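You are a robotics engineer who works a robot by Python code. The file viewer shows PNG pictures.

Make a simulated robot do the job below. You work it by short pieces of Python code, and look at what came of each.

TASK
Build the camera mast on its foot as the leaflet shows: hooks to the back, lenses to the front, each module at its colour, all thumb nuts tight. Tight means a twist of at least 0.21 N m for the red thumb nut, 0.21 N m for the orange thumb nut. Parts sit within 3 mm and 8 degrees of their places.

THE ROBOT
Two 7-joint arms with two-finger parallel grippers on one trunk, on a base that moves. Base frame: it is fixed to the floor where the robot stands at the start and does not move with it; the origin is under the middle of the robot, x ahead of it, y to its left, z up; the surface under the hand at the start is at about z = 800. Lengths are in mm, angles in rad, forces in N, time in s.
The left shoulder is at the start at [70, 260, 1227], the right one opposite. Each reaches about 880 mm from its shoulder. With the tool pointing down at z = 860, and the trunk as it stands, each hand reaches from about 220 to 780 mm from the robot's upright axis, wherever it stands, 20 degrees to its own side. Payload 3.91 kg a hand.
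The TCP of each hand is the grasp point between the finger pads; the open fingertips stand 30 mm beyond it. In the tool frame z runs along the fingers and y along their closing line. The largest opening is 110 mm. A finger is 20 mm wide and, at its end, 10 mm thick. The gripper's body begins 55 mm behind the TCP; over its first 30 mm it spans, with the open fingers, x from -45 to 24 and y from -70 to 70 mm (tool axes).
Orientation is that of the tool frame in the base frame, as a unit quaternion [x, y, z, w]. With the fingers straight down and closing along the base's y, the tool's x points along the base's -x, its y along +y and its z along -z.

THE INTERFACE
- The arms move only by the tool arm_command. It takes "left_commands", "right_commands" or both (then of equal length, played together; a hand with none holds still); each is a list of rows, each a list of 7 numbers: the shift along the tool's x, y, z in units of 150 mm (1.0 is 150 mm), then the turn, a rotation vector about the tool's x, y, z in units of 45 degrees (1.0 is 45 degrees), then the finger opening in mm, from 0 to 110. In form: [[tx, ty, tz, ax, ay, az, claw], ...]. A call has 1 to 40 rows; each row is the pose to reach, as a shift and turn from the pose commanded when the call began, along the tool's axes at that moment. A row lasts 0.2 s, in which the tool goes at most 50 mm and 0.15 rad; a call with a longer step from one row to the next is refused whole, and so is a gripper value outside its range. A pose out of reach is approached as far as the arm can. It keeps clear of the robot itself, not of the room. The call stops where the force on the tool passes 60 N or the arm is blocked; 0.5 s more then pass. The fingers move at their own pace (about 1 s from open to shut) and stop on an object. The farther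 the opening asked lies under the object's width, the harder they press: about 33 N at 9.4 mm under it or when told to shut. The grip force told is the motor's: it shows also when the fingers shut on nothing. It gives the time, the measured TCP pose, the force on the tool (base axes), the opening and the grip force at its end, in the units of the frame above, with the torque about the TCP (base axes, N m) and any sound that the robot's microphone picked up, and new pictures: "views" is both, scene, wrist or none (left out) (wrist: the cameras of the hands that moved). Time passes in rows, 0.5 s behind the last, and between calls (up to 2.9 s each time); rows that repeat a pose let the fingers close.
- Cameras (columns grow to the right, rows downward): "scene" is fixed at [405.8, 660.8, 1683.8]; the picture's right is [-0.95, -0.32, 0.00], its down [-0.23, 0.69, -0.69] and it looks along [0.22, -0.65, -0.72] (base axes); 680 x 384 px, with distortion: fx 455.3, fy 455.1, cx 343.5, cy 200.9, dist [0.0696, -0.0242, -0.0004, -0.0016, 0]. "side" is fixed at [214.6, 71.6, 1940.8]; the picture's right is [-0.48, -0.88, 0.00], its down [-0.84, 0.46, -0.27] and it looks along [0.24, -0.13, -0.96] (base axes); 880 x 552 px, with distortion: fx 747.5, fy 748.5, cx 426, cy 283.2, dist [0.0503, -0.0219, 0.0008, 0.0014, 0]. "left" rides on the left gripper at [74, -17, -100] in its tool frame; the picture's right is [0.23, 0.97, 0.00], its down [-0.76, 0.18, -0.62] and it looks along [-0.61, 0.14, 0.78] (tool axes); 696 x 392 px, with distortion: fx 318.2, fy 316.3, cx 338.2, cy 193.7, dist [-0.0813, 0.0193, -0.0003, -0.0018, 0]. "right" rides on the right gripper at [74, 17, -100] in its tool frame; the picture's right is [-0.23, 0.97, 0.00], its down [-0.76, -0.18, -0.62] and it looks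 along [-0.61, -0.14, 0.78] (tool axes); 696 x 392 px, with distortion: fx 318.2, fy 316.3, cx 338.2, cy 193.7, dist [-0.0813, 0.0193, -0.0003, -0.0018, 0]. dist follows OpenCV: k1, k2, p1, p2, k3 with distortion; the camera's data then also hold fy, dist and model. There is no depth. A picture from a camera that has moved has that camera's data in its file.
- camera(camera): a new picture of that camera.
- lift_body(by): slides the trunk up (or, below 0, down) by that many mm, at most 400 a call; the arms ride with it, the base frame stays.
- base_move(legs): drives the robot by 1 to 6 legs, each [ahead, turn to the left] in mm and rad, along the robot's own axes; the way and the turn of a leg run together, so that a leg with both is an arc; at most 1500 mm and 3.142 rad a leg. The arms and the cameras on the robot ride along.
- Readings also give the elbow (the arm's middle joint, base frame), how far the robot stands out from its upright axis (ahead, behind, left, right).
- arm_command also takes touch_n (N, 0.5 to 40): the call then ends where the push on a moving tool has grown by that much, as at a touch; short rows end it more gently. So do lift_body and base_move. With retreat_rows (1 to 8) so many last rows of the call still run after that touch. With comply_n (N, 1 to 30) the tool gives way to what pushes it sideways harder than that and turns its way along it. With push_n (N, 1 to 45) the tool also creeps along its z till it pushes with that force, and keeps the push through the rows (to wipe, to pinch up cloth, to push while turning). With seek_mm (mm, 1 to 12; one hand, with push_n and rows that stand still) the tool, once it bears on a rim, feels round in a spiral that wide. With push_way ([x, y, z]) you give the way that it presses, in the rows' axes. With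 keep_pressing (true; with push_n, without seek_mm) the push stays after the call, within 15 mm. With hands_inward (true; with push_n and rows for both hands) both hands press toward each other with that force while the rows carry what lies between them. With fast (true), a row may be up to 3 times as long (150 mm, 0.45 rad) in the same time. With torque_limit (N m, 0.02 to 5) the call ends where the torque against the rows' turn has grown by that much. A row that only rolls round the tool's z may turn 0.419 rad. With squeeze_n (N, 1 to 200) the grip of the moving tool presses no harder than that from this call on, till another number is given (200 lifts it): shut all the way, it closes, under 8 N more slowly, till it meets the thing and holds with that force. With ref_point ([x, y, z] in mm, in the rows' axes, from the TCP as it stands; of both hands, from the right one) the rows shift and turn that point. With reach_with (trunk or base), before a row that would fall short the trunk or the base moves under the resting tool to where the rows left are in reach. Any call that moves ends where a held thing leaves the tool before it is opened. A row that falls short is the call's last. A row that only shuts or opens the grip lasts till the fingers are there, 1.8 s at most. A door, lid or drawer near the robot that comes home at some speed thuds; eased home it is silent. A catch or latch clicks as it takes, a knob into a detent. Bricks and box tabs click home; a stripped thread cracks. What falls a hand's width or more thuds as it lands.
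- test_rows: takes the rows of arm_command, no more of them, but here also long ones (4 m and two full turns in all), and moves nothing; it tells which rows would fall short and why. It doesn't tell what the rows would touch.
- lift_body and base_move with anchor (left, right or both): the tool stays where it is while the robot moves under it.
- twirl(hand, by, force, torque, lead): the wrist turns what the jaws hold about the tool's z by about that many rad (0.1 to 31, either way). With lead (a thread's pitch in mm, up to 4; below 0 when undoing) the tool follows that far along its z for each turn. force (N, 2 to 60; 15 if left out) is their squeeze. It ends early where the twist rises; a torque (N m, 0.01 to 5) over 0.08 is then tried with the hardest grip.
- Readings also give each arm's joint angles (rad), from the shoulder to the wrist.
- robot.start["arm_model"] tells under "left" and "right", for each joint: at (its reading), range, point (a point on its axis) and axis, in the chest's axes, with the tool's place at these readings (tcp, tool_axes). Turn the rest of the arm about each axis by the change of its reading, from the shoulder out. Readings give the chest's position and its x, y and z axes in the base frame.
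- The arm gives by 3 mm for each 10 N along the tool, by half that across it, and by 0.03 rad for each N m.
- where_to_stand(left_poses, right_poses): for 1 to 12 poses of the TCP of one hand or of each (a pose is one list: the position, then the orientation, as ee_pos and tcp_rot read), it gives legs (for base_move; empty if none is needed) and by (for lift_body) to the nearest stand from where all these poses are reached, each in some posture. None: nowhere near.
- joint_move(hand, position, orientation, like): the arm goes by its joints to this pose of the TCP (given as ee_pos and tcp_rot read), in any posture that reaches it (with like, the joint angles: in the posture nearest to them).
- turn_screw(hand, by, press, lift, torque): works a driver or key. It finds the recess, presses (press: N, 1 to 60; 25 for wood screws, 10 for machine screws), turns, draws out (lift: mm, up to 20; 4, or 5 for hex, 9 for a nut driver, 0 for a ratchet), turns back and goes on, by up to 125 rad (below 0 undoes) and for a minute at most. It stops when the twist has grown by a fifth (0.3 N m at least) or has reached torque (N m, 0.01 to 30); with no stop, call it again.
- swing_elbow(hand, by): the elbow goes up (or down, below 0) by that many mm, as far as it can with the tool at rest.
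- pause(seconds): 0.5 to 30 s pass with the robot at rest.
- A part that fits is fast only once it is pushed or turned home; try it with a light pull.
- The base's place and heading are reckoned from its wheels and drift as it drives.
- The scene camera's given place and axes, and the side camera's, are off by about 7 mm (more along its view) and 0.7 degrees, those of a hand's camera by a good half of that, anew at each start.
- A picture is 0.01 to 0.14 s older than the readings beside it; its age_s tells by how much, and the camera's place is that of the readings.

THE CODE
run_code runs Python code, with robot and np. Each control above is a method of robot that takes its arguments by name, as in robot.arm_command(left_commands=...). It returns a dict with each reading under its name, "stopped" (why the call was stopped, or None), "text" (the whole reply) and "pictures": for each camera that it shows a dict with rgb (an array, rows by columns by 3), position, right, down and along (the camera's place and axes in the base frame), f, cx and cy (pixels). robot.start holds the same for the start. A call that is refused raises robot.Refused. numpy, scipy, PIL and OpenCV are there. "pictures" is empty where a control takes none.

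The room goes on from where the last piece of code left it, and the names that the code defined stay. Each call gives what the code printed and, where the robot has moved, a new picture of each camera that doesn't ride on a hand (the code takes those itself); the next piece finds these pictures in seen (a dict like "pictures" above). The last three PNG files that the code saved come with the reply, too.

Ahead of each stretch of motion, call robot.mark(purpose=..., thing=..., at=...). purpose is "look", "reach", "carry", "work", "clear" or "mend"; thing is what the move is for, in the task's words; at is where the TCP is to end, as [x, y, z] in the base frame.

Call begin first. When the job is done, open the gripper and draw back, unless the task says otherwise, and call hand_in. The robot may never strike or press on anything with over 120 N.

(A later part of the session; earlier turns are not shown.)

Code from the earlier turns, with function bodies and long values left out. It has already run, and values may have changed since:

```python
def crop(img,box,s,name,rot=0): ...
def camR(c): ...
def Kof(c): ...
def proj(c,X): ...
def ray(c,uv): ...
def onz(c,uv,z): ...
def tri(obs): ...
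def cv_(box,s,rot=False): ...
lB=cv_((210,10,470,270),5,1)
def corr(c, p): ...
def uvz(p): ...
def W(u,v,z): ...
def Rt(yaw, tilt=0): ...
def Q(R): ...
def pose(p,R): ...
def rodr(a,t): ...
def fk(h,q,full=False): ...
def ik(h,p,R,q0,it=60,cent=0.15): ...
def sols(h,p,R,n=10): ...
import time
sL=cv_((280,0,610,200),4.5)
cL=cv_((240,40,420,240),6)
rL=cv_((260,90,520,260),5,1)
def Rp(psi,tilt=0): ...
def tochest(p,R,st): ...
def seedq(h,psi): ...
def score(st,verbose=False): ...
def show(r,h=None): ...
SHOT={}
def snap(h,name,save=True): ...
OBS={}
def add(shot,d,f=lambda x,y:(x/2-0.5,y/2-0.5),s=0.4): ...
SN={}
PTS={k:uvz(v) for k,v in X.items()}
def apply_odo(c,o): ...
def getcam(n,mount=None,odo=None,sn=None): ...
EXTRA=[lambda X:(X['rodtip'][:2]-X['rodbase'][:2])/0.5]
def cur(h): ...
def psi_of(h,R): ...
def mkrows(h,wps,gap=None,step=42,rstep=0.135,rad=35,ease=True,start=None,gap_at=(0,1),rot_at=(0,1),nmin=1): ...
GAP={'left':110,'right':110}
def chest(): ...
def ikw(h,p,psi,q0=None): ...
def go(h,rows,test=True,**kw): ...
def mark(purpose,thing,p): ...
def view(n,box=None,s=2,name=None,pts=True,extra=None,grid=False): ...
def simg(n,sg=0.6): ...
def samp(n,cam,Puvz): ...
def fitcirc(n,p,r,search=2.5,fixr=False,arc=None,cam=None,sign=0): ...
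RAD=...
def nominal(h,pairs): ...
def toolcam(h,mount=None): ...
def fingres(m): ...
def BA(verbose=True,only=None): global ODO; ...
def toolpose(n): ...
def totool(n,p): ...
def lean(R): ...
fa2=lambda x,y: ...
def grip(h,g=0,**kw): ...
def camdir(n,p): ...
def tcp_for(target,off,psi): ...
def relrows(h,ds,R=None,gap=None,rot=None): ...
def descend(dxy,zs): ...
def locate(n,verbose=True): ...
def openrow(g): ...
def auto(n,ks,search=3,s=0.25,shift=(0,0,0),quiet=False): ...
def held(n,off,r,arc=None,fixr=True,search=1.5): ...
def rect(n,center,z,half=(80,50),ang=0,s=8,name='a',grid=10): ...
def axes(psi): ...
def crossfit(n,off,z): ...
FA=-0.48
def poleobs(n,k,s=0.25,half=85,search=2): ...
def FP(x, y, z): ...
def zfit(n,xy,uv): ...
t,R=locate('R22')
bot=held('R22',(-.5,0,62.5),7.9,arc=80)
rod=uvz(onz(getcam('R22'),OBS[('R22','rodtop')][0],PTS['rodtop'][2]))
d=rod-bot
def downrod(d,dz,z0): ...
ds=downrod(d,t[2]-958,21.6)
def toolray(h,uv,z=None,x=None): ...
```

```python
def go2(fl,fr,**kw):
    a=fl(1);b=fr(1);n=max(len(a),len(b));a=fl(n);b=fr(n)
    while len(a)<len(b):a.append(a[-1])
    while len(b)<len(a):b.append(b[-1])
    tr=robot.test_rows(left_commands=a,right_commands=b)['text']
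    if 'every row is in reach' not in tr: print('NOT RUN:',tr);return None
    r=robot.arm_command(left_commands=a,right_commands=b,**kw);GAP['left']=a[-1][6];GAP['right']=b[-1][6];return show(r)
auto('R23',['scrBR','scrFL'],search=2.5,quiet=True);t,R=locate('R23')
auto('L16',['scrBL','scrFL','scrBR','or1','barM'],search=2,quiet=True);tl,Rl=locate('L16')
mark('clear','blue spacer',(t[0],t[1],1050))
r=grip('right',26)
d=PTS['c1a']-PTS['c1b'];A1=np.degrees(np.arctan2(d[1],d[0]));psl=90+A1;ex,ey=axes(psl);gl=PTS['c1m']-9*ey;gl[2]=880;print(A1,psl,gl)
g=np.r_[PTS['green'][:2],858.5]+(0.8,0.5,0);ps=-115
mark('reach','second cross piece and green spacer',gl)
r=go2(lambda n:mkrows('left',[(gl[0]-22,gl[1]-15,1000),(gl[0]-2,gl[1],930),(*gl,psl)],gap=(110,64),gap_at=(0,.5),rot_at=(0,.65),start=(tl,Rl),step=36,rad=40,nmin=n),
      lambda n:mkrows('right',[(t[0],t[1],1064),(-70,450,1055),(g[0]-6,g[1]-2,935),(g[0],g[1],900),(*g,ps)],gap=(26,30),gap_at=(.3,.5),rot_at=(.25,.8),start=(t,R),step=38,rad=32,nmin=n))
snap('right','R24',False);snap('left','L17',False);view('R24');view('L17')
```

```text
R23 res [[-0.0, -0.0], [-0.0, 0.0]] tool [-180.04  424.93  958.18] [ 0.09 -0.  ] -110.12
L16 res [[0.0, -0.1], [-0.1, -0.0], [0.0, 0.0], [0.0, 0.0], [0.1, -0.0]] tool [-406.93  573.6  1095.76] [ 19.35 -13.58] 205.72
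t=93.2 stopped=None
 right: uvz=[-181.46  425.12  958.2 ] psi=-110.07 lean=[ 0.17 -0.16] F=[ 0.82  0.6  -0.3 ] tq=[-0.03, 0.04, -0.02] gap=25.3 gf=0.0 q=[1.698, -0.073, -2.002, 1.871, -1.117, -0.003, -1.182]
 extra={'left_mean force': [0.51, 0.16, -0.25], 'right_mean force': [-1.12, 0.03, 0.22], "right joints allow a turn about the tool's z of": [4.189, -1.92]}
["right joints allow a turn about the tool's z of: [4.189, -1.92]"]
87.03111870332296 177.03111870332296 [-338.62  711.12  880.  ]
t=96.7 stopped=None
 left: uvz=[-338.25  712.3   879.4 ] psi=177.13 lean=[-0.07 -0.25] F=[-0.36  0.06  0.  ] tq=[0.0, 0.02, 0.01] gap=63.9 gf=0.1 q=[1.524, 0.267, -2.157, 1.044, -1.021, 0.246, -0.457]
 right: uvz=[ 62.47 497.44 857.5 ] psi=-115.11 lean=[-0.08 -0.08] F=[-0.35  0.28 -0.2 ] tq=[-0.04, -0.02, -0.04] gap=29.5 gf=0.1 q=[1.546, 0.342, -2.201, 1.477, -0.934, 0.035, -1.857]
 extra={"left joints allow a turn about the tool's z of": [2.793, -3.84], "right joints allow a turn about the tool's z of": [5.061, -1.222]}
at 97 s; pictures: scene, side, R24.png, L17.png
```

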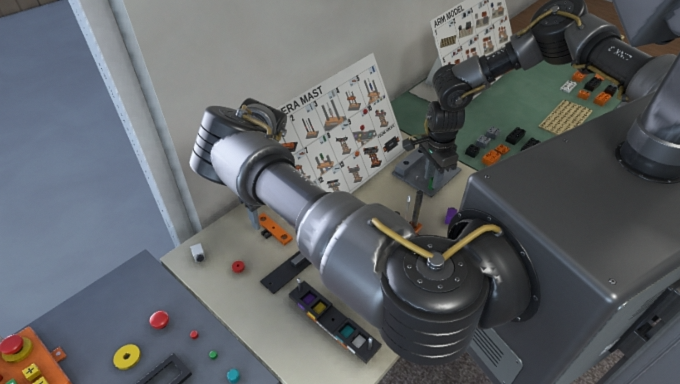

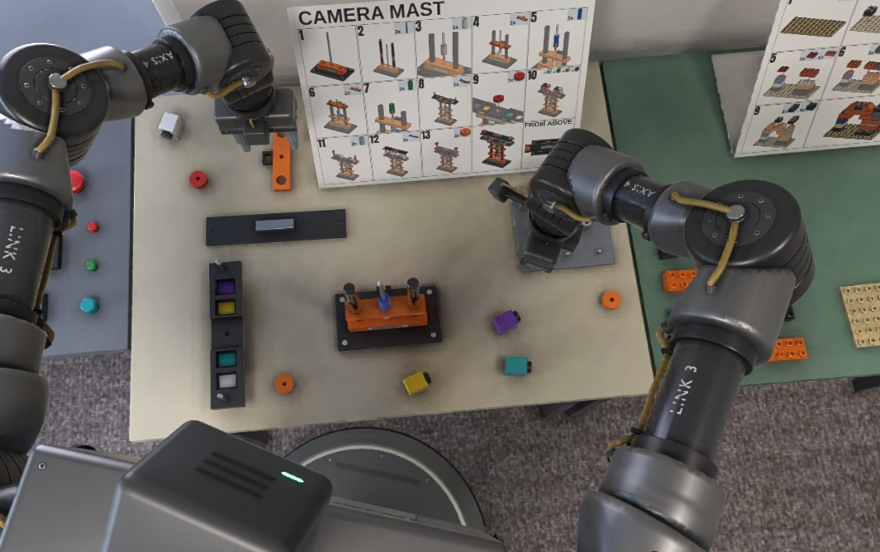

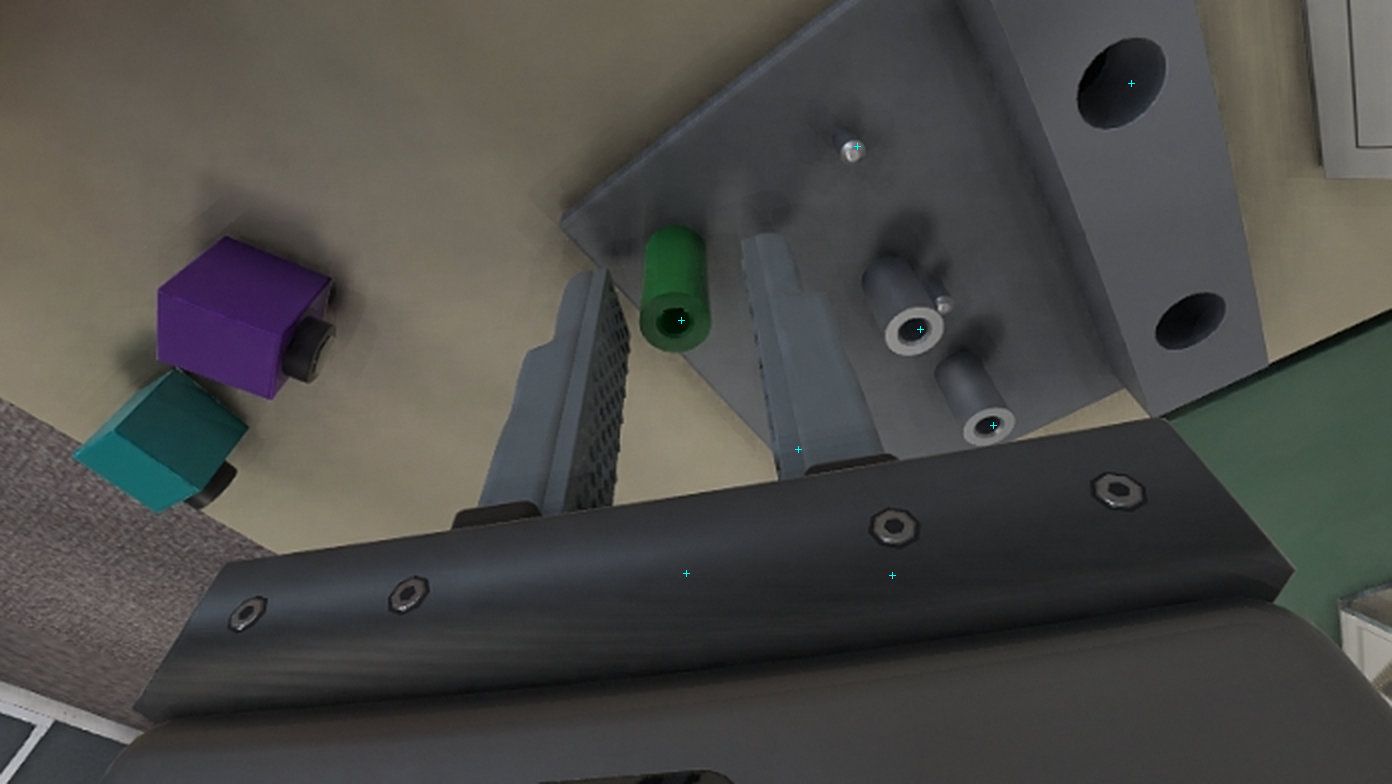

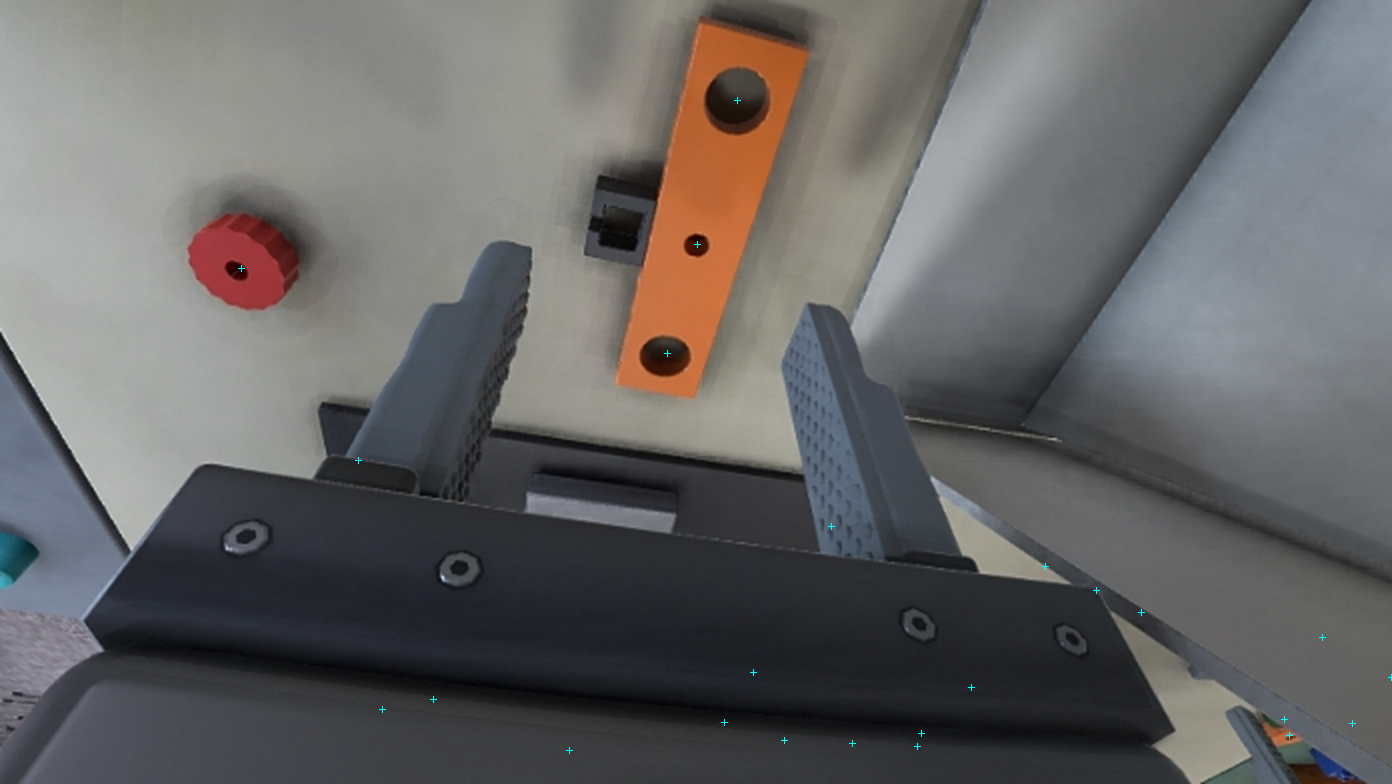

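```python
RAD['c1a']=RAD['c1b']=8.4;RAD['c1m']=3.6
auto('L17',['c1a','c1m','c1b','red'],search=2.5)
auto('R24',['green','grey1','grey2','rack1'],search=2.5)
EXTRA+= [lambda X:(np.linalg.norm(X['c1a']-X['c1b'])-84)/.1,lambda X:(np.linalg.norm(X['c2a']-X['c2b'])-84)/.1,lambda X:(np.linalg.norm(X['sockL']-X['sockR'])-84)/.1]
t0=time.time();sd=BA(only=['L17','R24','L16']);print(time.time()-t0)
tl,Rl=toolpose('L17');print(tl,lean(Rl),psi_of('left',Rl))
for k in('c1a','c1m','c1b','red','rodtop','sockL','sockR','ptL'):print(k,PTS[k],totool('L17',PTS[k]))
d=PTS['c1a']-PTS['c1b'];A1=np.degrees(np.arctan2(d[1],d[0]));psl=90+A1;ex,ey=axes(psl);gl=PTS['c1m']-9*ey;gl[2]=PTS['c1m'][2]+22;print(A1,psl,gl)
```

```text
L17 c1a d [ 0.01 -0.46] r 8.47 q 8.1 [737.35 102.19] 
L17 c1m d [-0.27 -0.3 ] r 3.67 q 9.7 [696.55 245.45] 
L17 c1b d [-0.52 -1.23] r 8.46 q 8.8 [665.11 356.65] 
L17 red d [-1.68 -1.19] r 3.28 q 8.6 [236.55 270.89] 
R24 green d [-0.74 -1.29] r 3.44 q 4.9 [675.16 321.15] 
R24 grey1 d [-0.96 -1.63] r 3.52 q 8.6 [912.97 330.08] 
R24 grey2 d [-1.07 -1.31] r 3.36 q 8.5 [987.92 425.16] 
R24 rack1 d [-0.9  -1.82] r 8.60 q 8.2 [1121.03   84.84] 
left [ 2.04 -4.27 -4.62] [-0.55  0.27  0.23] sd [0.33 0.69 1.08] [0.1  0.08 0.08]
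right [-1.18  1.11 -1.7 ] [-0.24  0.04 -0.07] sd [0.2  0.48 1.07] [0.07 0.06 0.07]
L17 rms 0.05 (array([ 0.07, -0.37,  0.41]), array([ 0.01,  0.09, -0.02])) []
R24 rms 0.11 (array([ 1.24,  0.  , -0.71]), array([0.04, 0.03, 0.06])) []
L16 rms 0.06 (array([ 0.08, -0.55, -0.15]), array([0.13, 0.  , 0.05])) []
6.881640911102295
[-338.83  712.14  879.88] [-0.14 -0.21] 177.06974672387278
c1a [-327.31  753.05  809.87] [41.7   9.57 69.84]
c1m [-329.68  711.06  809.81] [-0.35  9.35 70.06]
c1b [-331.98  669.2   809.83] [-42.27   9.19  70.19]
red [-465.26  682.12  814.41] [ -36.2  -124.58   65.88]
rodtop [-179.34  423.89 1009.27] [-280.2   173.73 -128.74]
sockL [-221.14  424.12  833.57] [-281.45  132.37   47.06]
sockR [-137.12  423.62  833.56] [-277.66  216.31   46.87]
ptL [-221.37  424.62  988.32] [-281.54  131.77 -107.69]
86.80743711355552 176.80743711355552 [-338.67  711.56  831.81]
at 97 s; pictures: none, as the robot has not moved
```

```python
mark('reach','second cross piece',gl)
r=go('left',mkrows('left',[(*gl,psl)],start=(tl,Rl),step=16))
snap('left','L18',False);auto('L18',['c1a','c1m','c1b','red'],search=2.5,quiet=True);tl,Rl=locate('L18')
hz=totool('L18',PTS['c1m']);print(hz)
if abs(hz[1]-9)<2.5 and abs(hz[0])<3 and 20<hz[2]<24.5:
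    r=grip('left',0);snap('left','L19',False);SN['L19']=SN['L18'];H=crossfit('L19',(hz[0],9),hz[2])
view('L19',pts=False)
```

```text
t=98.1 stopped=None
 left: uvz=[-337.19  710.25  829.9 ] psi=177.13 lean=[ 0.13 -0.09] F=[ 0.07 -0.63  0.9 ] tq=[0.0, 0.0, 0.03] gap=63.9 gf=0.0 q=[1.424, 0.23, -2.178, 0.929, -0.955, 0.244, -0.494]
 extra={"left joints allow a turn about the tool's z of": [2.793, -4.189]}
["left joints allow a turn about the tool's z of: [2.793, -4.189]"]
L18 res [[-0.0, -0.0], [-0.1, -0.1], [0.1, 0.1], [0.0, -0.0]] tool [-338.62  710.79  831.27] [ 0.16 -0.04] 177.07
[ 0.74  8.85 21.48]
t=99.3 stopped=None
 left: uvz=[-336.7   710.15  829.6 ] psi=176.66 lean=[0.23 0.04] F=[-0.23 -0.22  0.3 ] tq=[0.01, -0.06, 0.0] gap=45.7 gf=32.6 q=[1.424, 0.227, -2.18, 0.927, -0.953, 0.246, -0.499]
 extra={'left_mean force': [-0.05, 0.02, 0.28], 'right_mean force': [-0.09, 0.04, -0.01], "left joints allow a turn about the tool's z of": [2.793, -4.189]}
["left joints allow a turn about the tool's z of: [2.793, -4.189]"]
[42.65  8.99 21.48] r 8.40 q 6.8
[ 0.59  9.02 21.48] r 3.69 q 8.5
[-41.49   9.11  21.48] r 8.43 q 8.4
at 99 s; pictures: scene, side, L19.png
```

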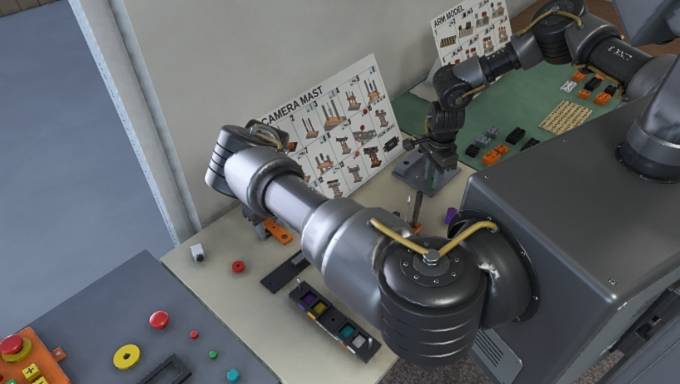

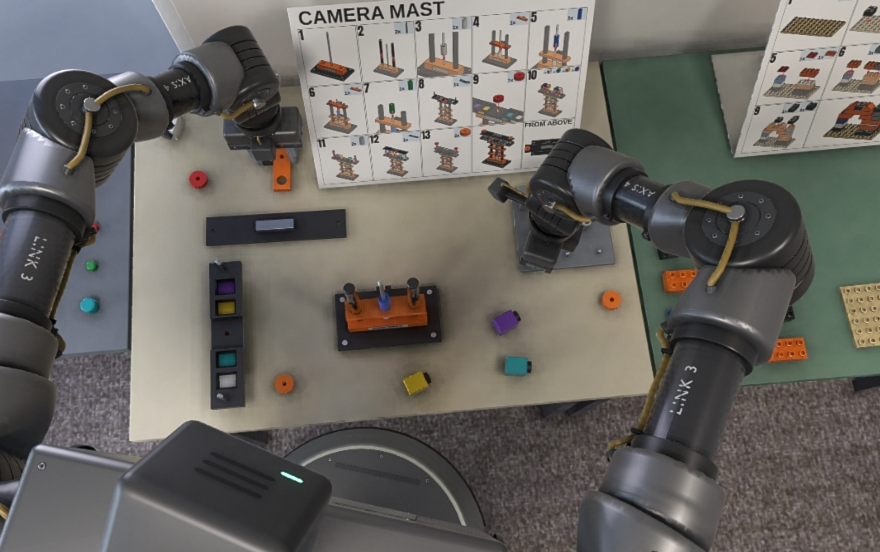

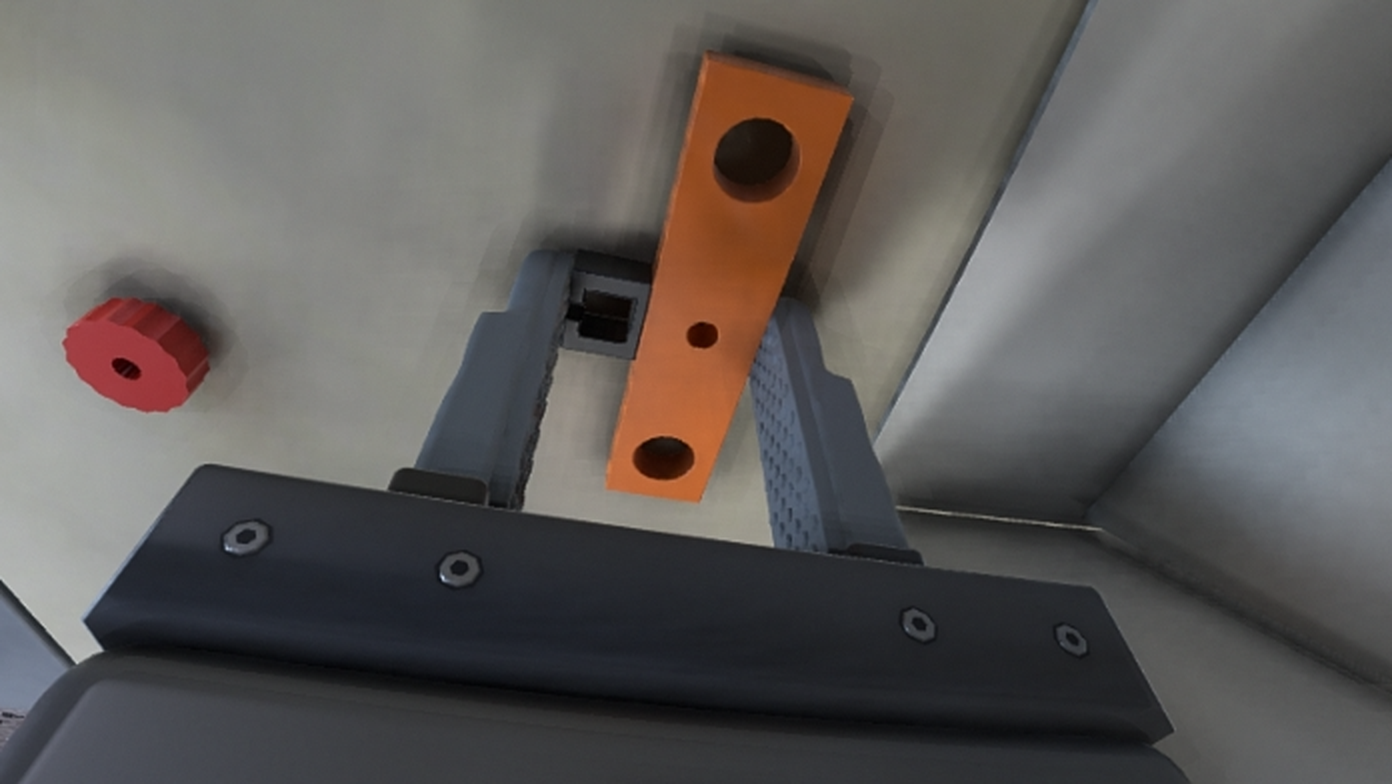

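```python
COFF=np.array([0.6,9.03,31.3]);psl=90+FA-0.08
tg=tcp_for(PTS['rodtop']+(0,0,12),COFF,psl);print(tg)
mark('carry','second cross piece',tg)
r=go('left',mkrows('left',[(tl[0]-1,tl[1],875),(-342,640,985),(-265,505,1058),(tg[0]-12,tg[1]+12,1056),(*tg,psl)],rot_at=(.25,.95),start=(tl,Rl),step=36,rad=40))
snap('left','L20',False);view('L20')
```

```text
[-179.85  432.93 1052.57]
t=103.6 stopped=None
 left: uvz=[-181.24  432.49 1050.5 ] psi=89.01 lean=[-0.1   0.06] F=[-0.29  0.63 -0.4 ] tq=[-0.02, 0.02, 0.02] gap=45.7 gf=33.1 q=[1.897, -0.023, -1.892, 1.95, -1.152, 0.183, -0.894]
 extra={"left joints allow a turn about the tool's z of": [2.094, -3.84]}
["left joints allow a turn about the tool's z of: [2.094, -3.84]"]
at 104 s; pictures: scene, side, L20.png
```

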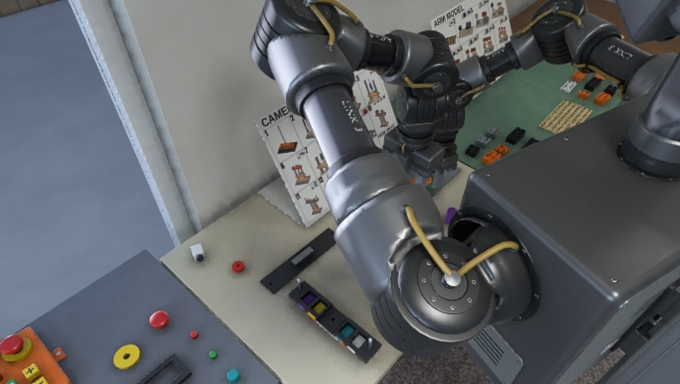

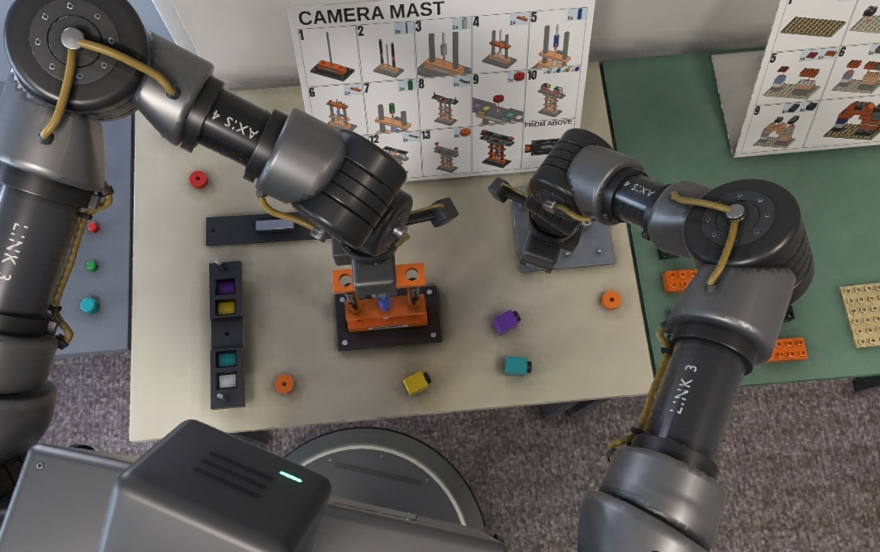

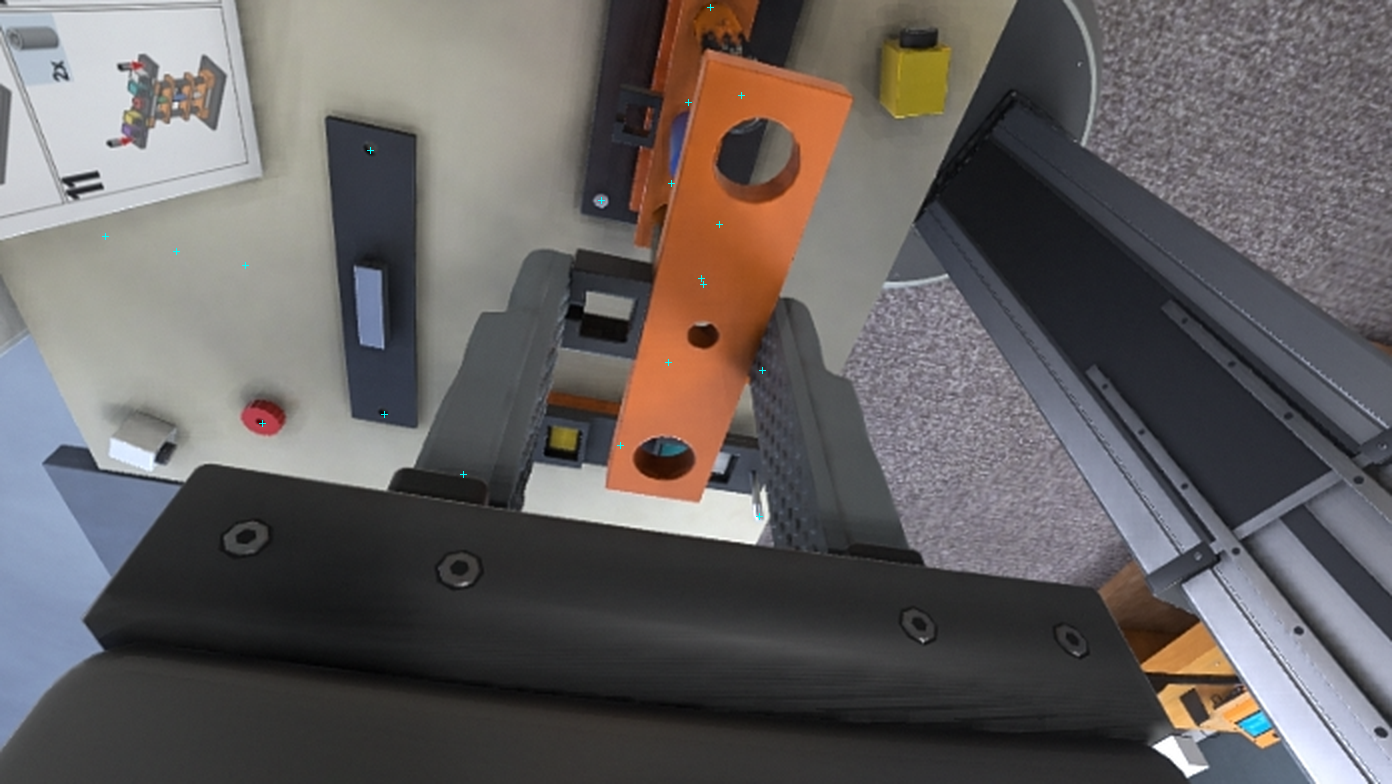

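```python
RAD['covL']=RAD['covR']=3.3
OBS.pop(('L0','covL'));OBS.pop(('L1','covL'))
auto('L20',['scrBL','red','covR','covL'],search=2.5)
auto('L16',['covR'],search=2.5)
for n,uv in {'SD':sL(175,848),'SC':cL(402,1128),'L0':lB(1019,347),'L1':(704/2-.5,303/2-.5),'R1':(1143/2-.5,88/2-.5),'L20':(262/2-.5,177.5/2-.5)}.items(): OBS[(n,'leafBL')]=(np.array(uv),0.6)
OBS[('L20','studW')]=(np.array((758.5/2-.5,516/2-.5)),0.8)
sd=BA(only=['L20','L18']);tl,Rl=toolpose('L20');print(tl,lean(Rl),psi_of('left',Rl));H=crossfit('L20',(0.6,9),21.3)
for hh in H: print(tl+uvz(Rl@hh))
print(PTS['rodtop'],PTS['ptL'],PTS['sockR'])
pR=np.r_[PTS['sockR'][:2],PTS['ptL'][2]]
a=camdir('L20',pR)+180;print(fitcirc('L20',pR,7.95,2,fixr=True,arc=(a-35,a+35))[0]-pR)
view('L20',(335,35,415,115),12,'a',pts=False,extra={str(i):pR+7.95*np.array([np.cos(np.radians(i)),np.sin(np.radians(i)),0]) for i in range(120,280,15)})
```

```text
L20 scrBL d [-0.63  0.2 ] r 4.05 q 10.0 [601.09 201.08] 
L20 red d [0.94 1.26] r 2.64 q 8.3 [260.12 422.04] 
L20 covR d [-0.6  1.5] r 1.81 q 5.6 [367.62 151.15] REJECTED
L20 covL d [1.09 0.85] r 2.98 q 6.5 [382.88 413.02] 
covR outside
left [ 2.03 -4.44 -5.11] [-0.6   0.28  0.2 ] sd [0.32 0.65 0.9 ] [0.09 0.08 0.08]
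right [-1.18  1.2  -2.17] [-0.25  0.04 -0.06] sd [0.2  0.48 0.93] [0.07 0.06 0.07]
L20 rms 0.27 (array([ 0.01, -0.2 , -0.34]), array([-0.03,  0.06, -0.12])) []
L18 rms 0.03 (array([ 0.01, -0.13,  0.18]), array([-0.01,  0.04, -0.01])) []
[-180.86  433.52 1052.3 ] [-0.13  0.07] 89.04918174192133
[42.83  9.21 21.3 ] r 8.49 q 7.2
[ 0.47  9.27 21.3 ] r 3.51 q 8.0
[-41.5    9.27  21.3 ] r 8.40 q 8.7
[-138.23  423.62 1030.88]
[-180.59  424.27 1030.98]
[-222.55  424.96 1031.08]
[-179.53  424.   1009.67] [-221.57  424.74  988.74] [-137.32  423.72  834.  ]
[1.01 2.79 0.  ]
at 104 s; pictures: a.png
```

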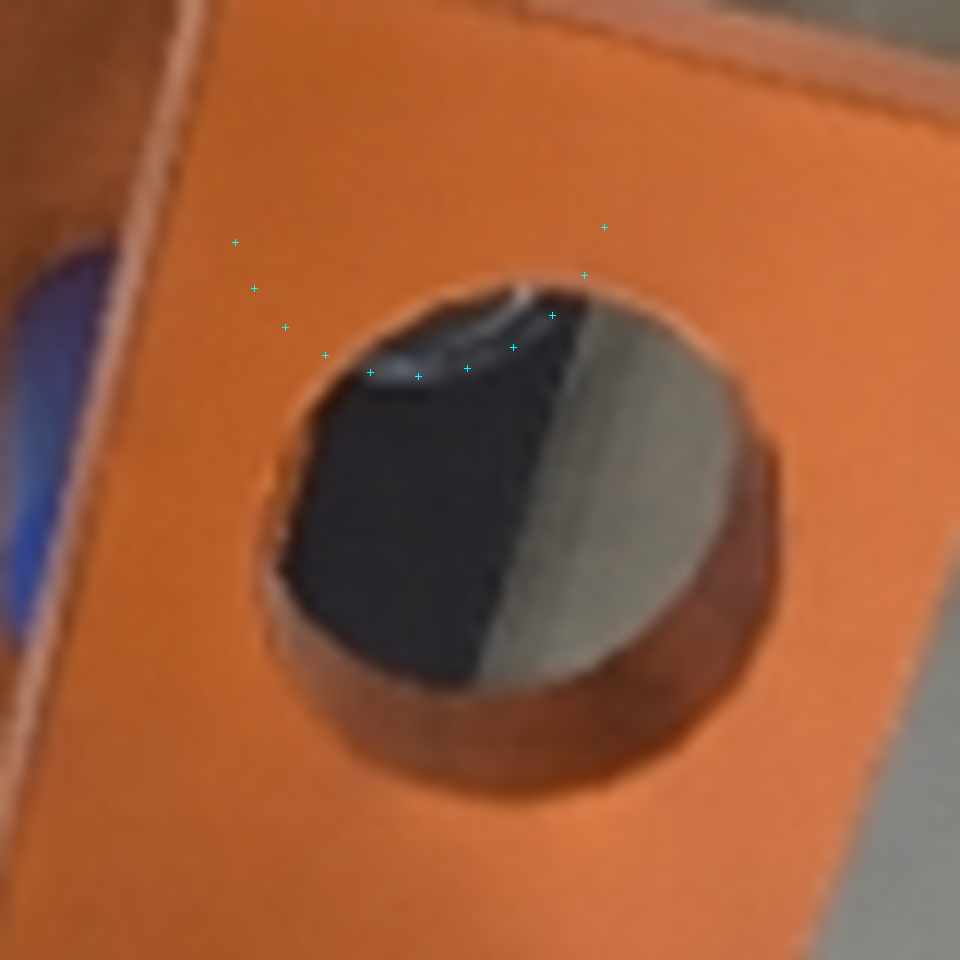

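```python
dz=tl[2]-959
zs=[3,7,10,12.5,15,18,22,26,29,31.5,34,37,41]+list(np.linspace(41,dz,12)[1:])
ds=[(0.85,-0.05,-z) for z in zs]
mark('carry','second cross piece',tl+ds[-1])
r=go('left',relrows('left',ds,Rl,rot=(0,0,0.4)),touch_n=12)
snap('left','L21',False);view('L21',pts=False)
```

```text
t=108.9 stopped=None
 left: uvz=[-179.69  432.    958.  ] psi=89.42 lean=[-0.1   0.06] F=[0.54 0.25 0.6 ] tq=[-0.01, 0.0, -0.02] gap=45.7 gf=33.3 q=[1.717, -0.07, -2.028, 1.862, -1.086, 0.01, -0.944]
 extra={"left joints allow a turn about the tool's z of": [2.094, -4.014]}
["left joints allow a turn about the tool's z of: [2.094, -4.014]"]
at 109 s; pictures: scene, side, L21.png
```

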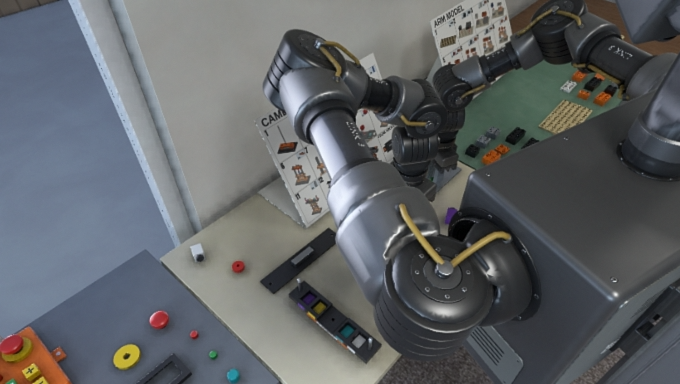

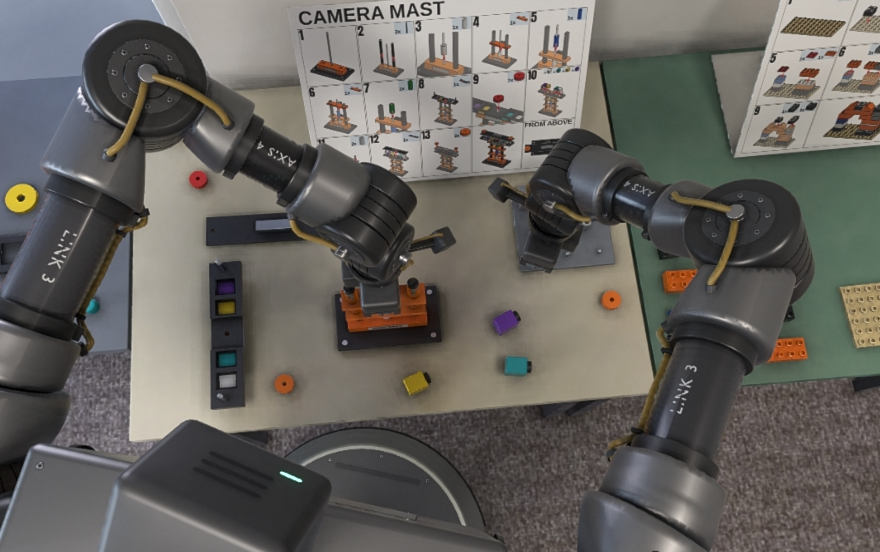

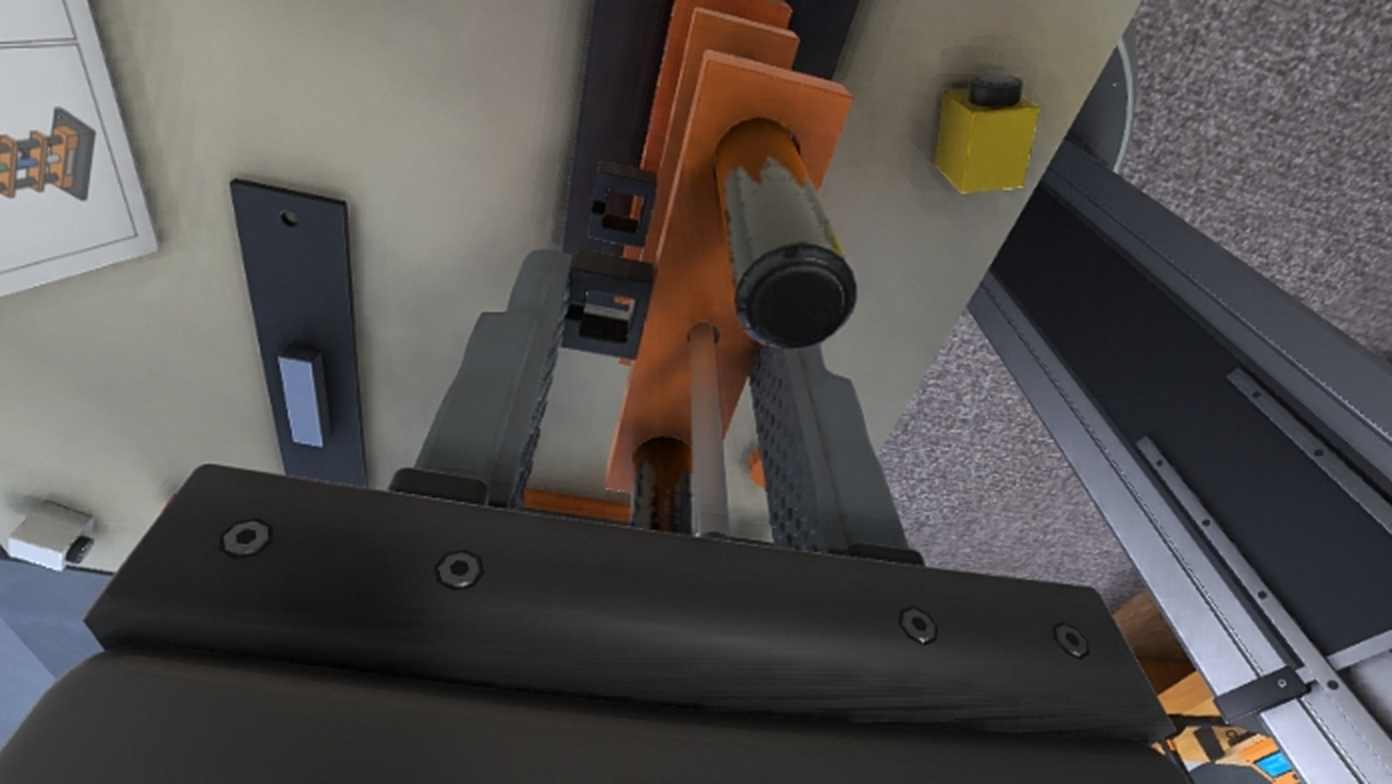

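```python
PTS['ptR']=np.r_[PTS['sockR'][:2],PTS['ptL'][2]]
poleobs('L21','ptR',half=110,s=0.5);auto('L21',['covR'],search=3)
OBS[('L21','leafBL')]=(np.array((158/2-.5,251/2-.5)),0.6)
tl,Rl=locate('L21')
d=PTS['studP']-PTS['studW'];AB=np.degrees(np.arctan2(d[1],d[0]));print(AB,np.linalg.norm(d),PTS['barM'],PTS['studP'],PTS['studW'])
rect('L0',PTS['barM'],PTS['barM'][2],(130,45),AB,s=5,name='a');rect('S2',PTS['barM'],PTS['barM'][2],(130,45),AB,s=5,name='b');rect('SC',PTS['barM'],PTS['barM'][2],(130,45),AB,s=5,name='c')
```

```text
L21 ptR [-0.7   0.05  0.  ] 6.7
L21 covR d [ 0.21 -0.37] r 3.38 q 5.2 [289.06 219.58] 
L21 res [[0.1, -0.2], [-0.1, 0.2], [0.4, -1.2]] tool [-179.89  433.06  959.11] [-0.35  0.24] 89.49
89.51017769538579 199.0654811245413 [-422.95  419.63  824.49] [-422.44  519.12  872.35] [-424.14  320.06  872.36]
at 109 s; pictures: a.png, b.png, c.png
```

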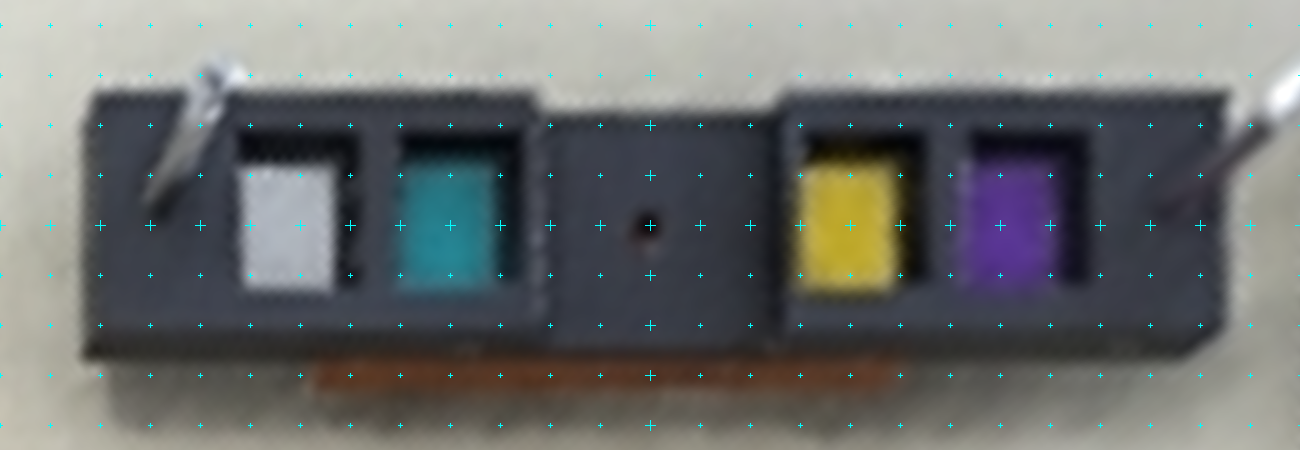

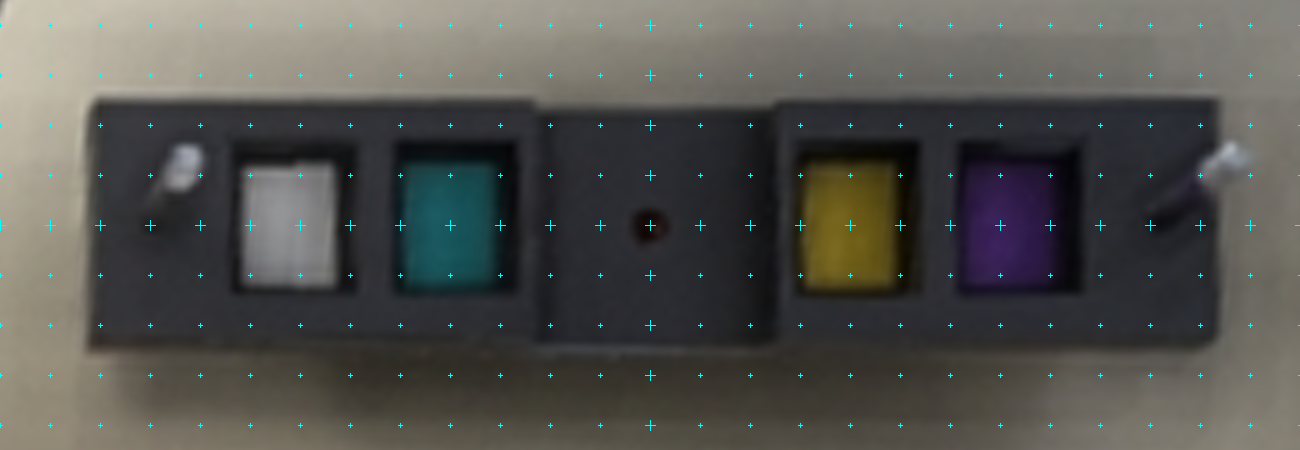

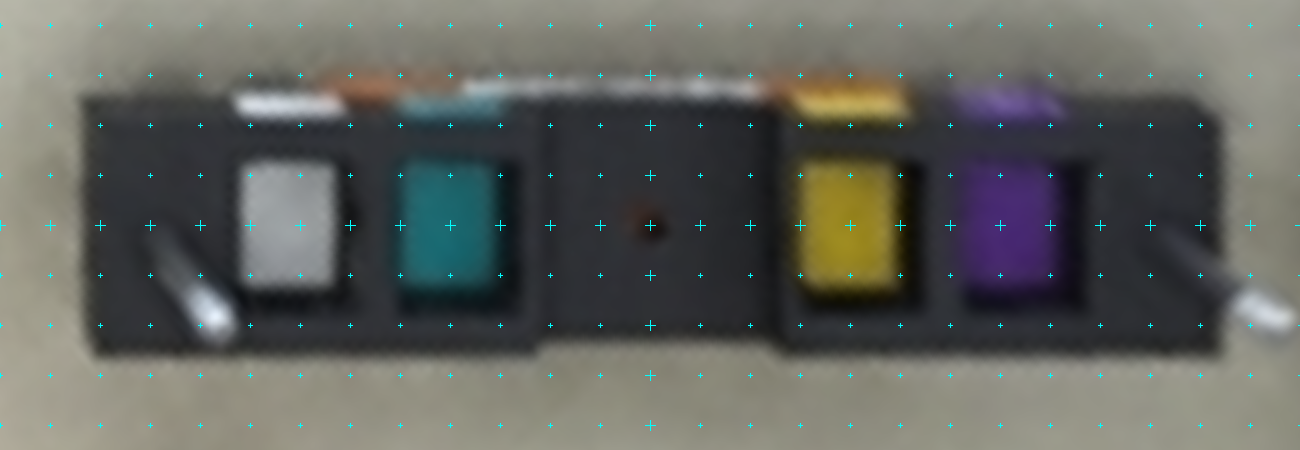

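```python
t,R=toolpose('R24');gz=totool('R24',PTS['green']);print(t,lean(R),gz)
top=held('R24',gz,7.9,fixr=False);gz=totool('R24',top)
mark('clear','second cross piece',(tl[0],tl[1],1050))
r=grip('left',58)
gl=np.r_[PTS['barM'][:2],888];psl=90+AB
cx,cy=gz[0]*0.7,gz[1]
def fr(n): return [[cx/150,cy/150,0,0,0,0,30. if i<n-6 else 0.] for i in range(n)]
mark('reach','camera bar and green spacer',gl)
r=go2(lambda n:mkrows('left',[(tl[0],tl[1],1064),(-300,425,1055),(gl[0]+5,gl[1],950),(*gl,psl)],gap=(58,68),gap_at=(.3,.6),rot_at=(.2,.95),start=(tl,Rl),step=38,rad=32,nmin=n),fr)
snap('right','R25',False);snap('left','L22',False);view('L22');view('R25',(200,60,480,240),4,'b',pts=False)
```

```text
[ 62.19 498.75 858.52] [-0.03 -0.12] [ 0.21 -1.93 16.6 ]
held [ 0.21 -1.93 16.6 ] -> [-0.26 -1.98 16.6 ] r 8.04 q 5.3 [ 61.58 496.81 841.93]
t=109.5 stopped=None
 left: uvz=[-179.83  431.83  957.6 ] psi=89.42 lean=[-0.19  0.12] F=[ 0.03 -0.54 -0.6 ] tq=[0.0, -0.01, 0.02] gap=58.3 gf=0.0 q=[1.716, -0.07, -2.03, 1.862, -1.086, 0.009, -0.944]
 extra={'left_mean force': [0.08, 0.19, -0.05], 'right_mean force': [-0.04, -0.28, 0.08], "left joints allow a turn about the tool's z of": [2.094, -4.014]}
["left joints allow a turn about the tool's z of: [2.094, -4.014]"]
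t=113.7 stopped=None
 left: uvz=[-421.27  418.76  883.6 ] psi=179.61 lean=[ 0.18 -0.31] F=[-1.08 -0.28 -0.6 ] tq=[0.02, 0.0, 0.01] gap=67.4 gf=0.0 q=[1.496, 0.527, -2.178, 2.335, -1.11, -0.478, 0.44]
 right: uvz=[ 61.36 496.49 858.8 ] psi=-115.11 lean=[-0.08 -0.08] F=[-0.21 -0.98  0.2 ] tq=[-0.01, -0.04, 0.0] gap=14.4 gf=32.9 q=[1.543, 0.344, -2.199, 1.484, -0.932, 0.028, -1.852]
 extra={"left joints allow a turn about the tool's z of": [3.316, -2.443], "right joints allow a turn about the tool's z of": [5.061, -1.222]}
at 114 s; pictures: scene, side, L22.png, b.png
```

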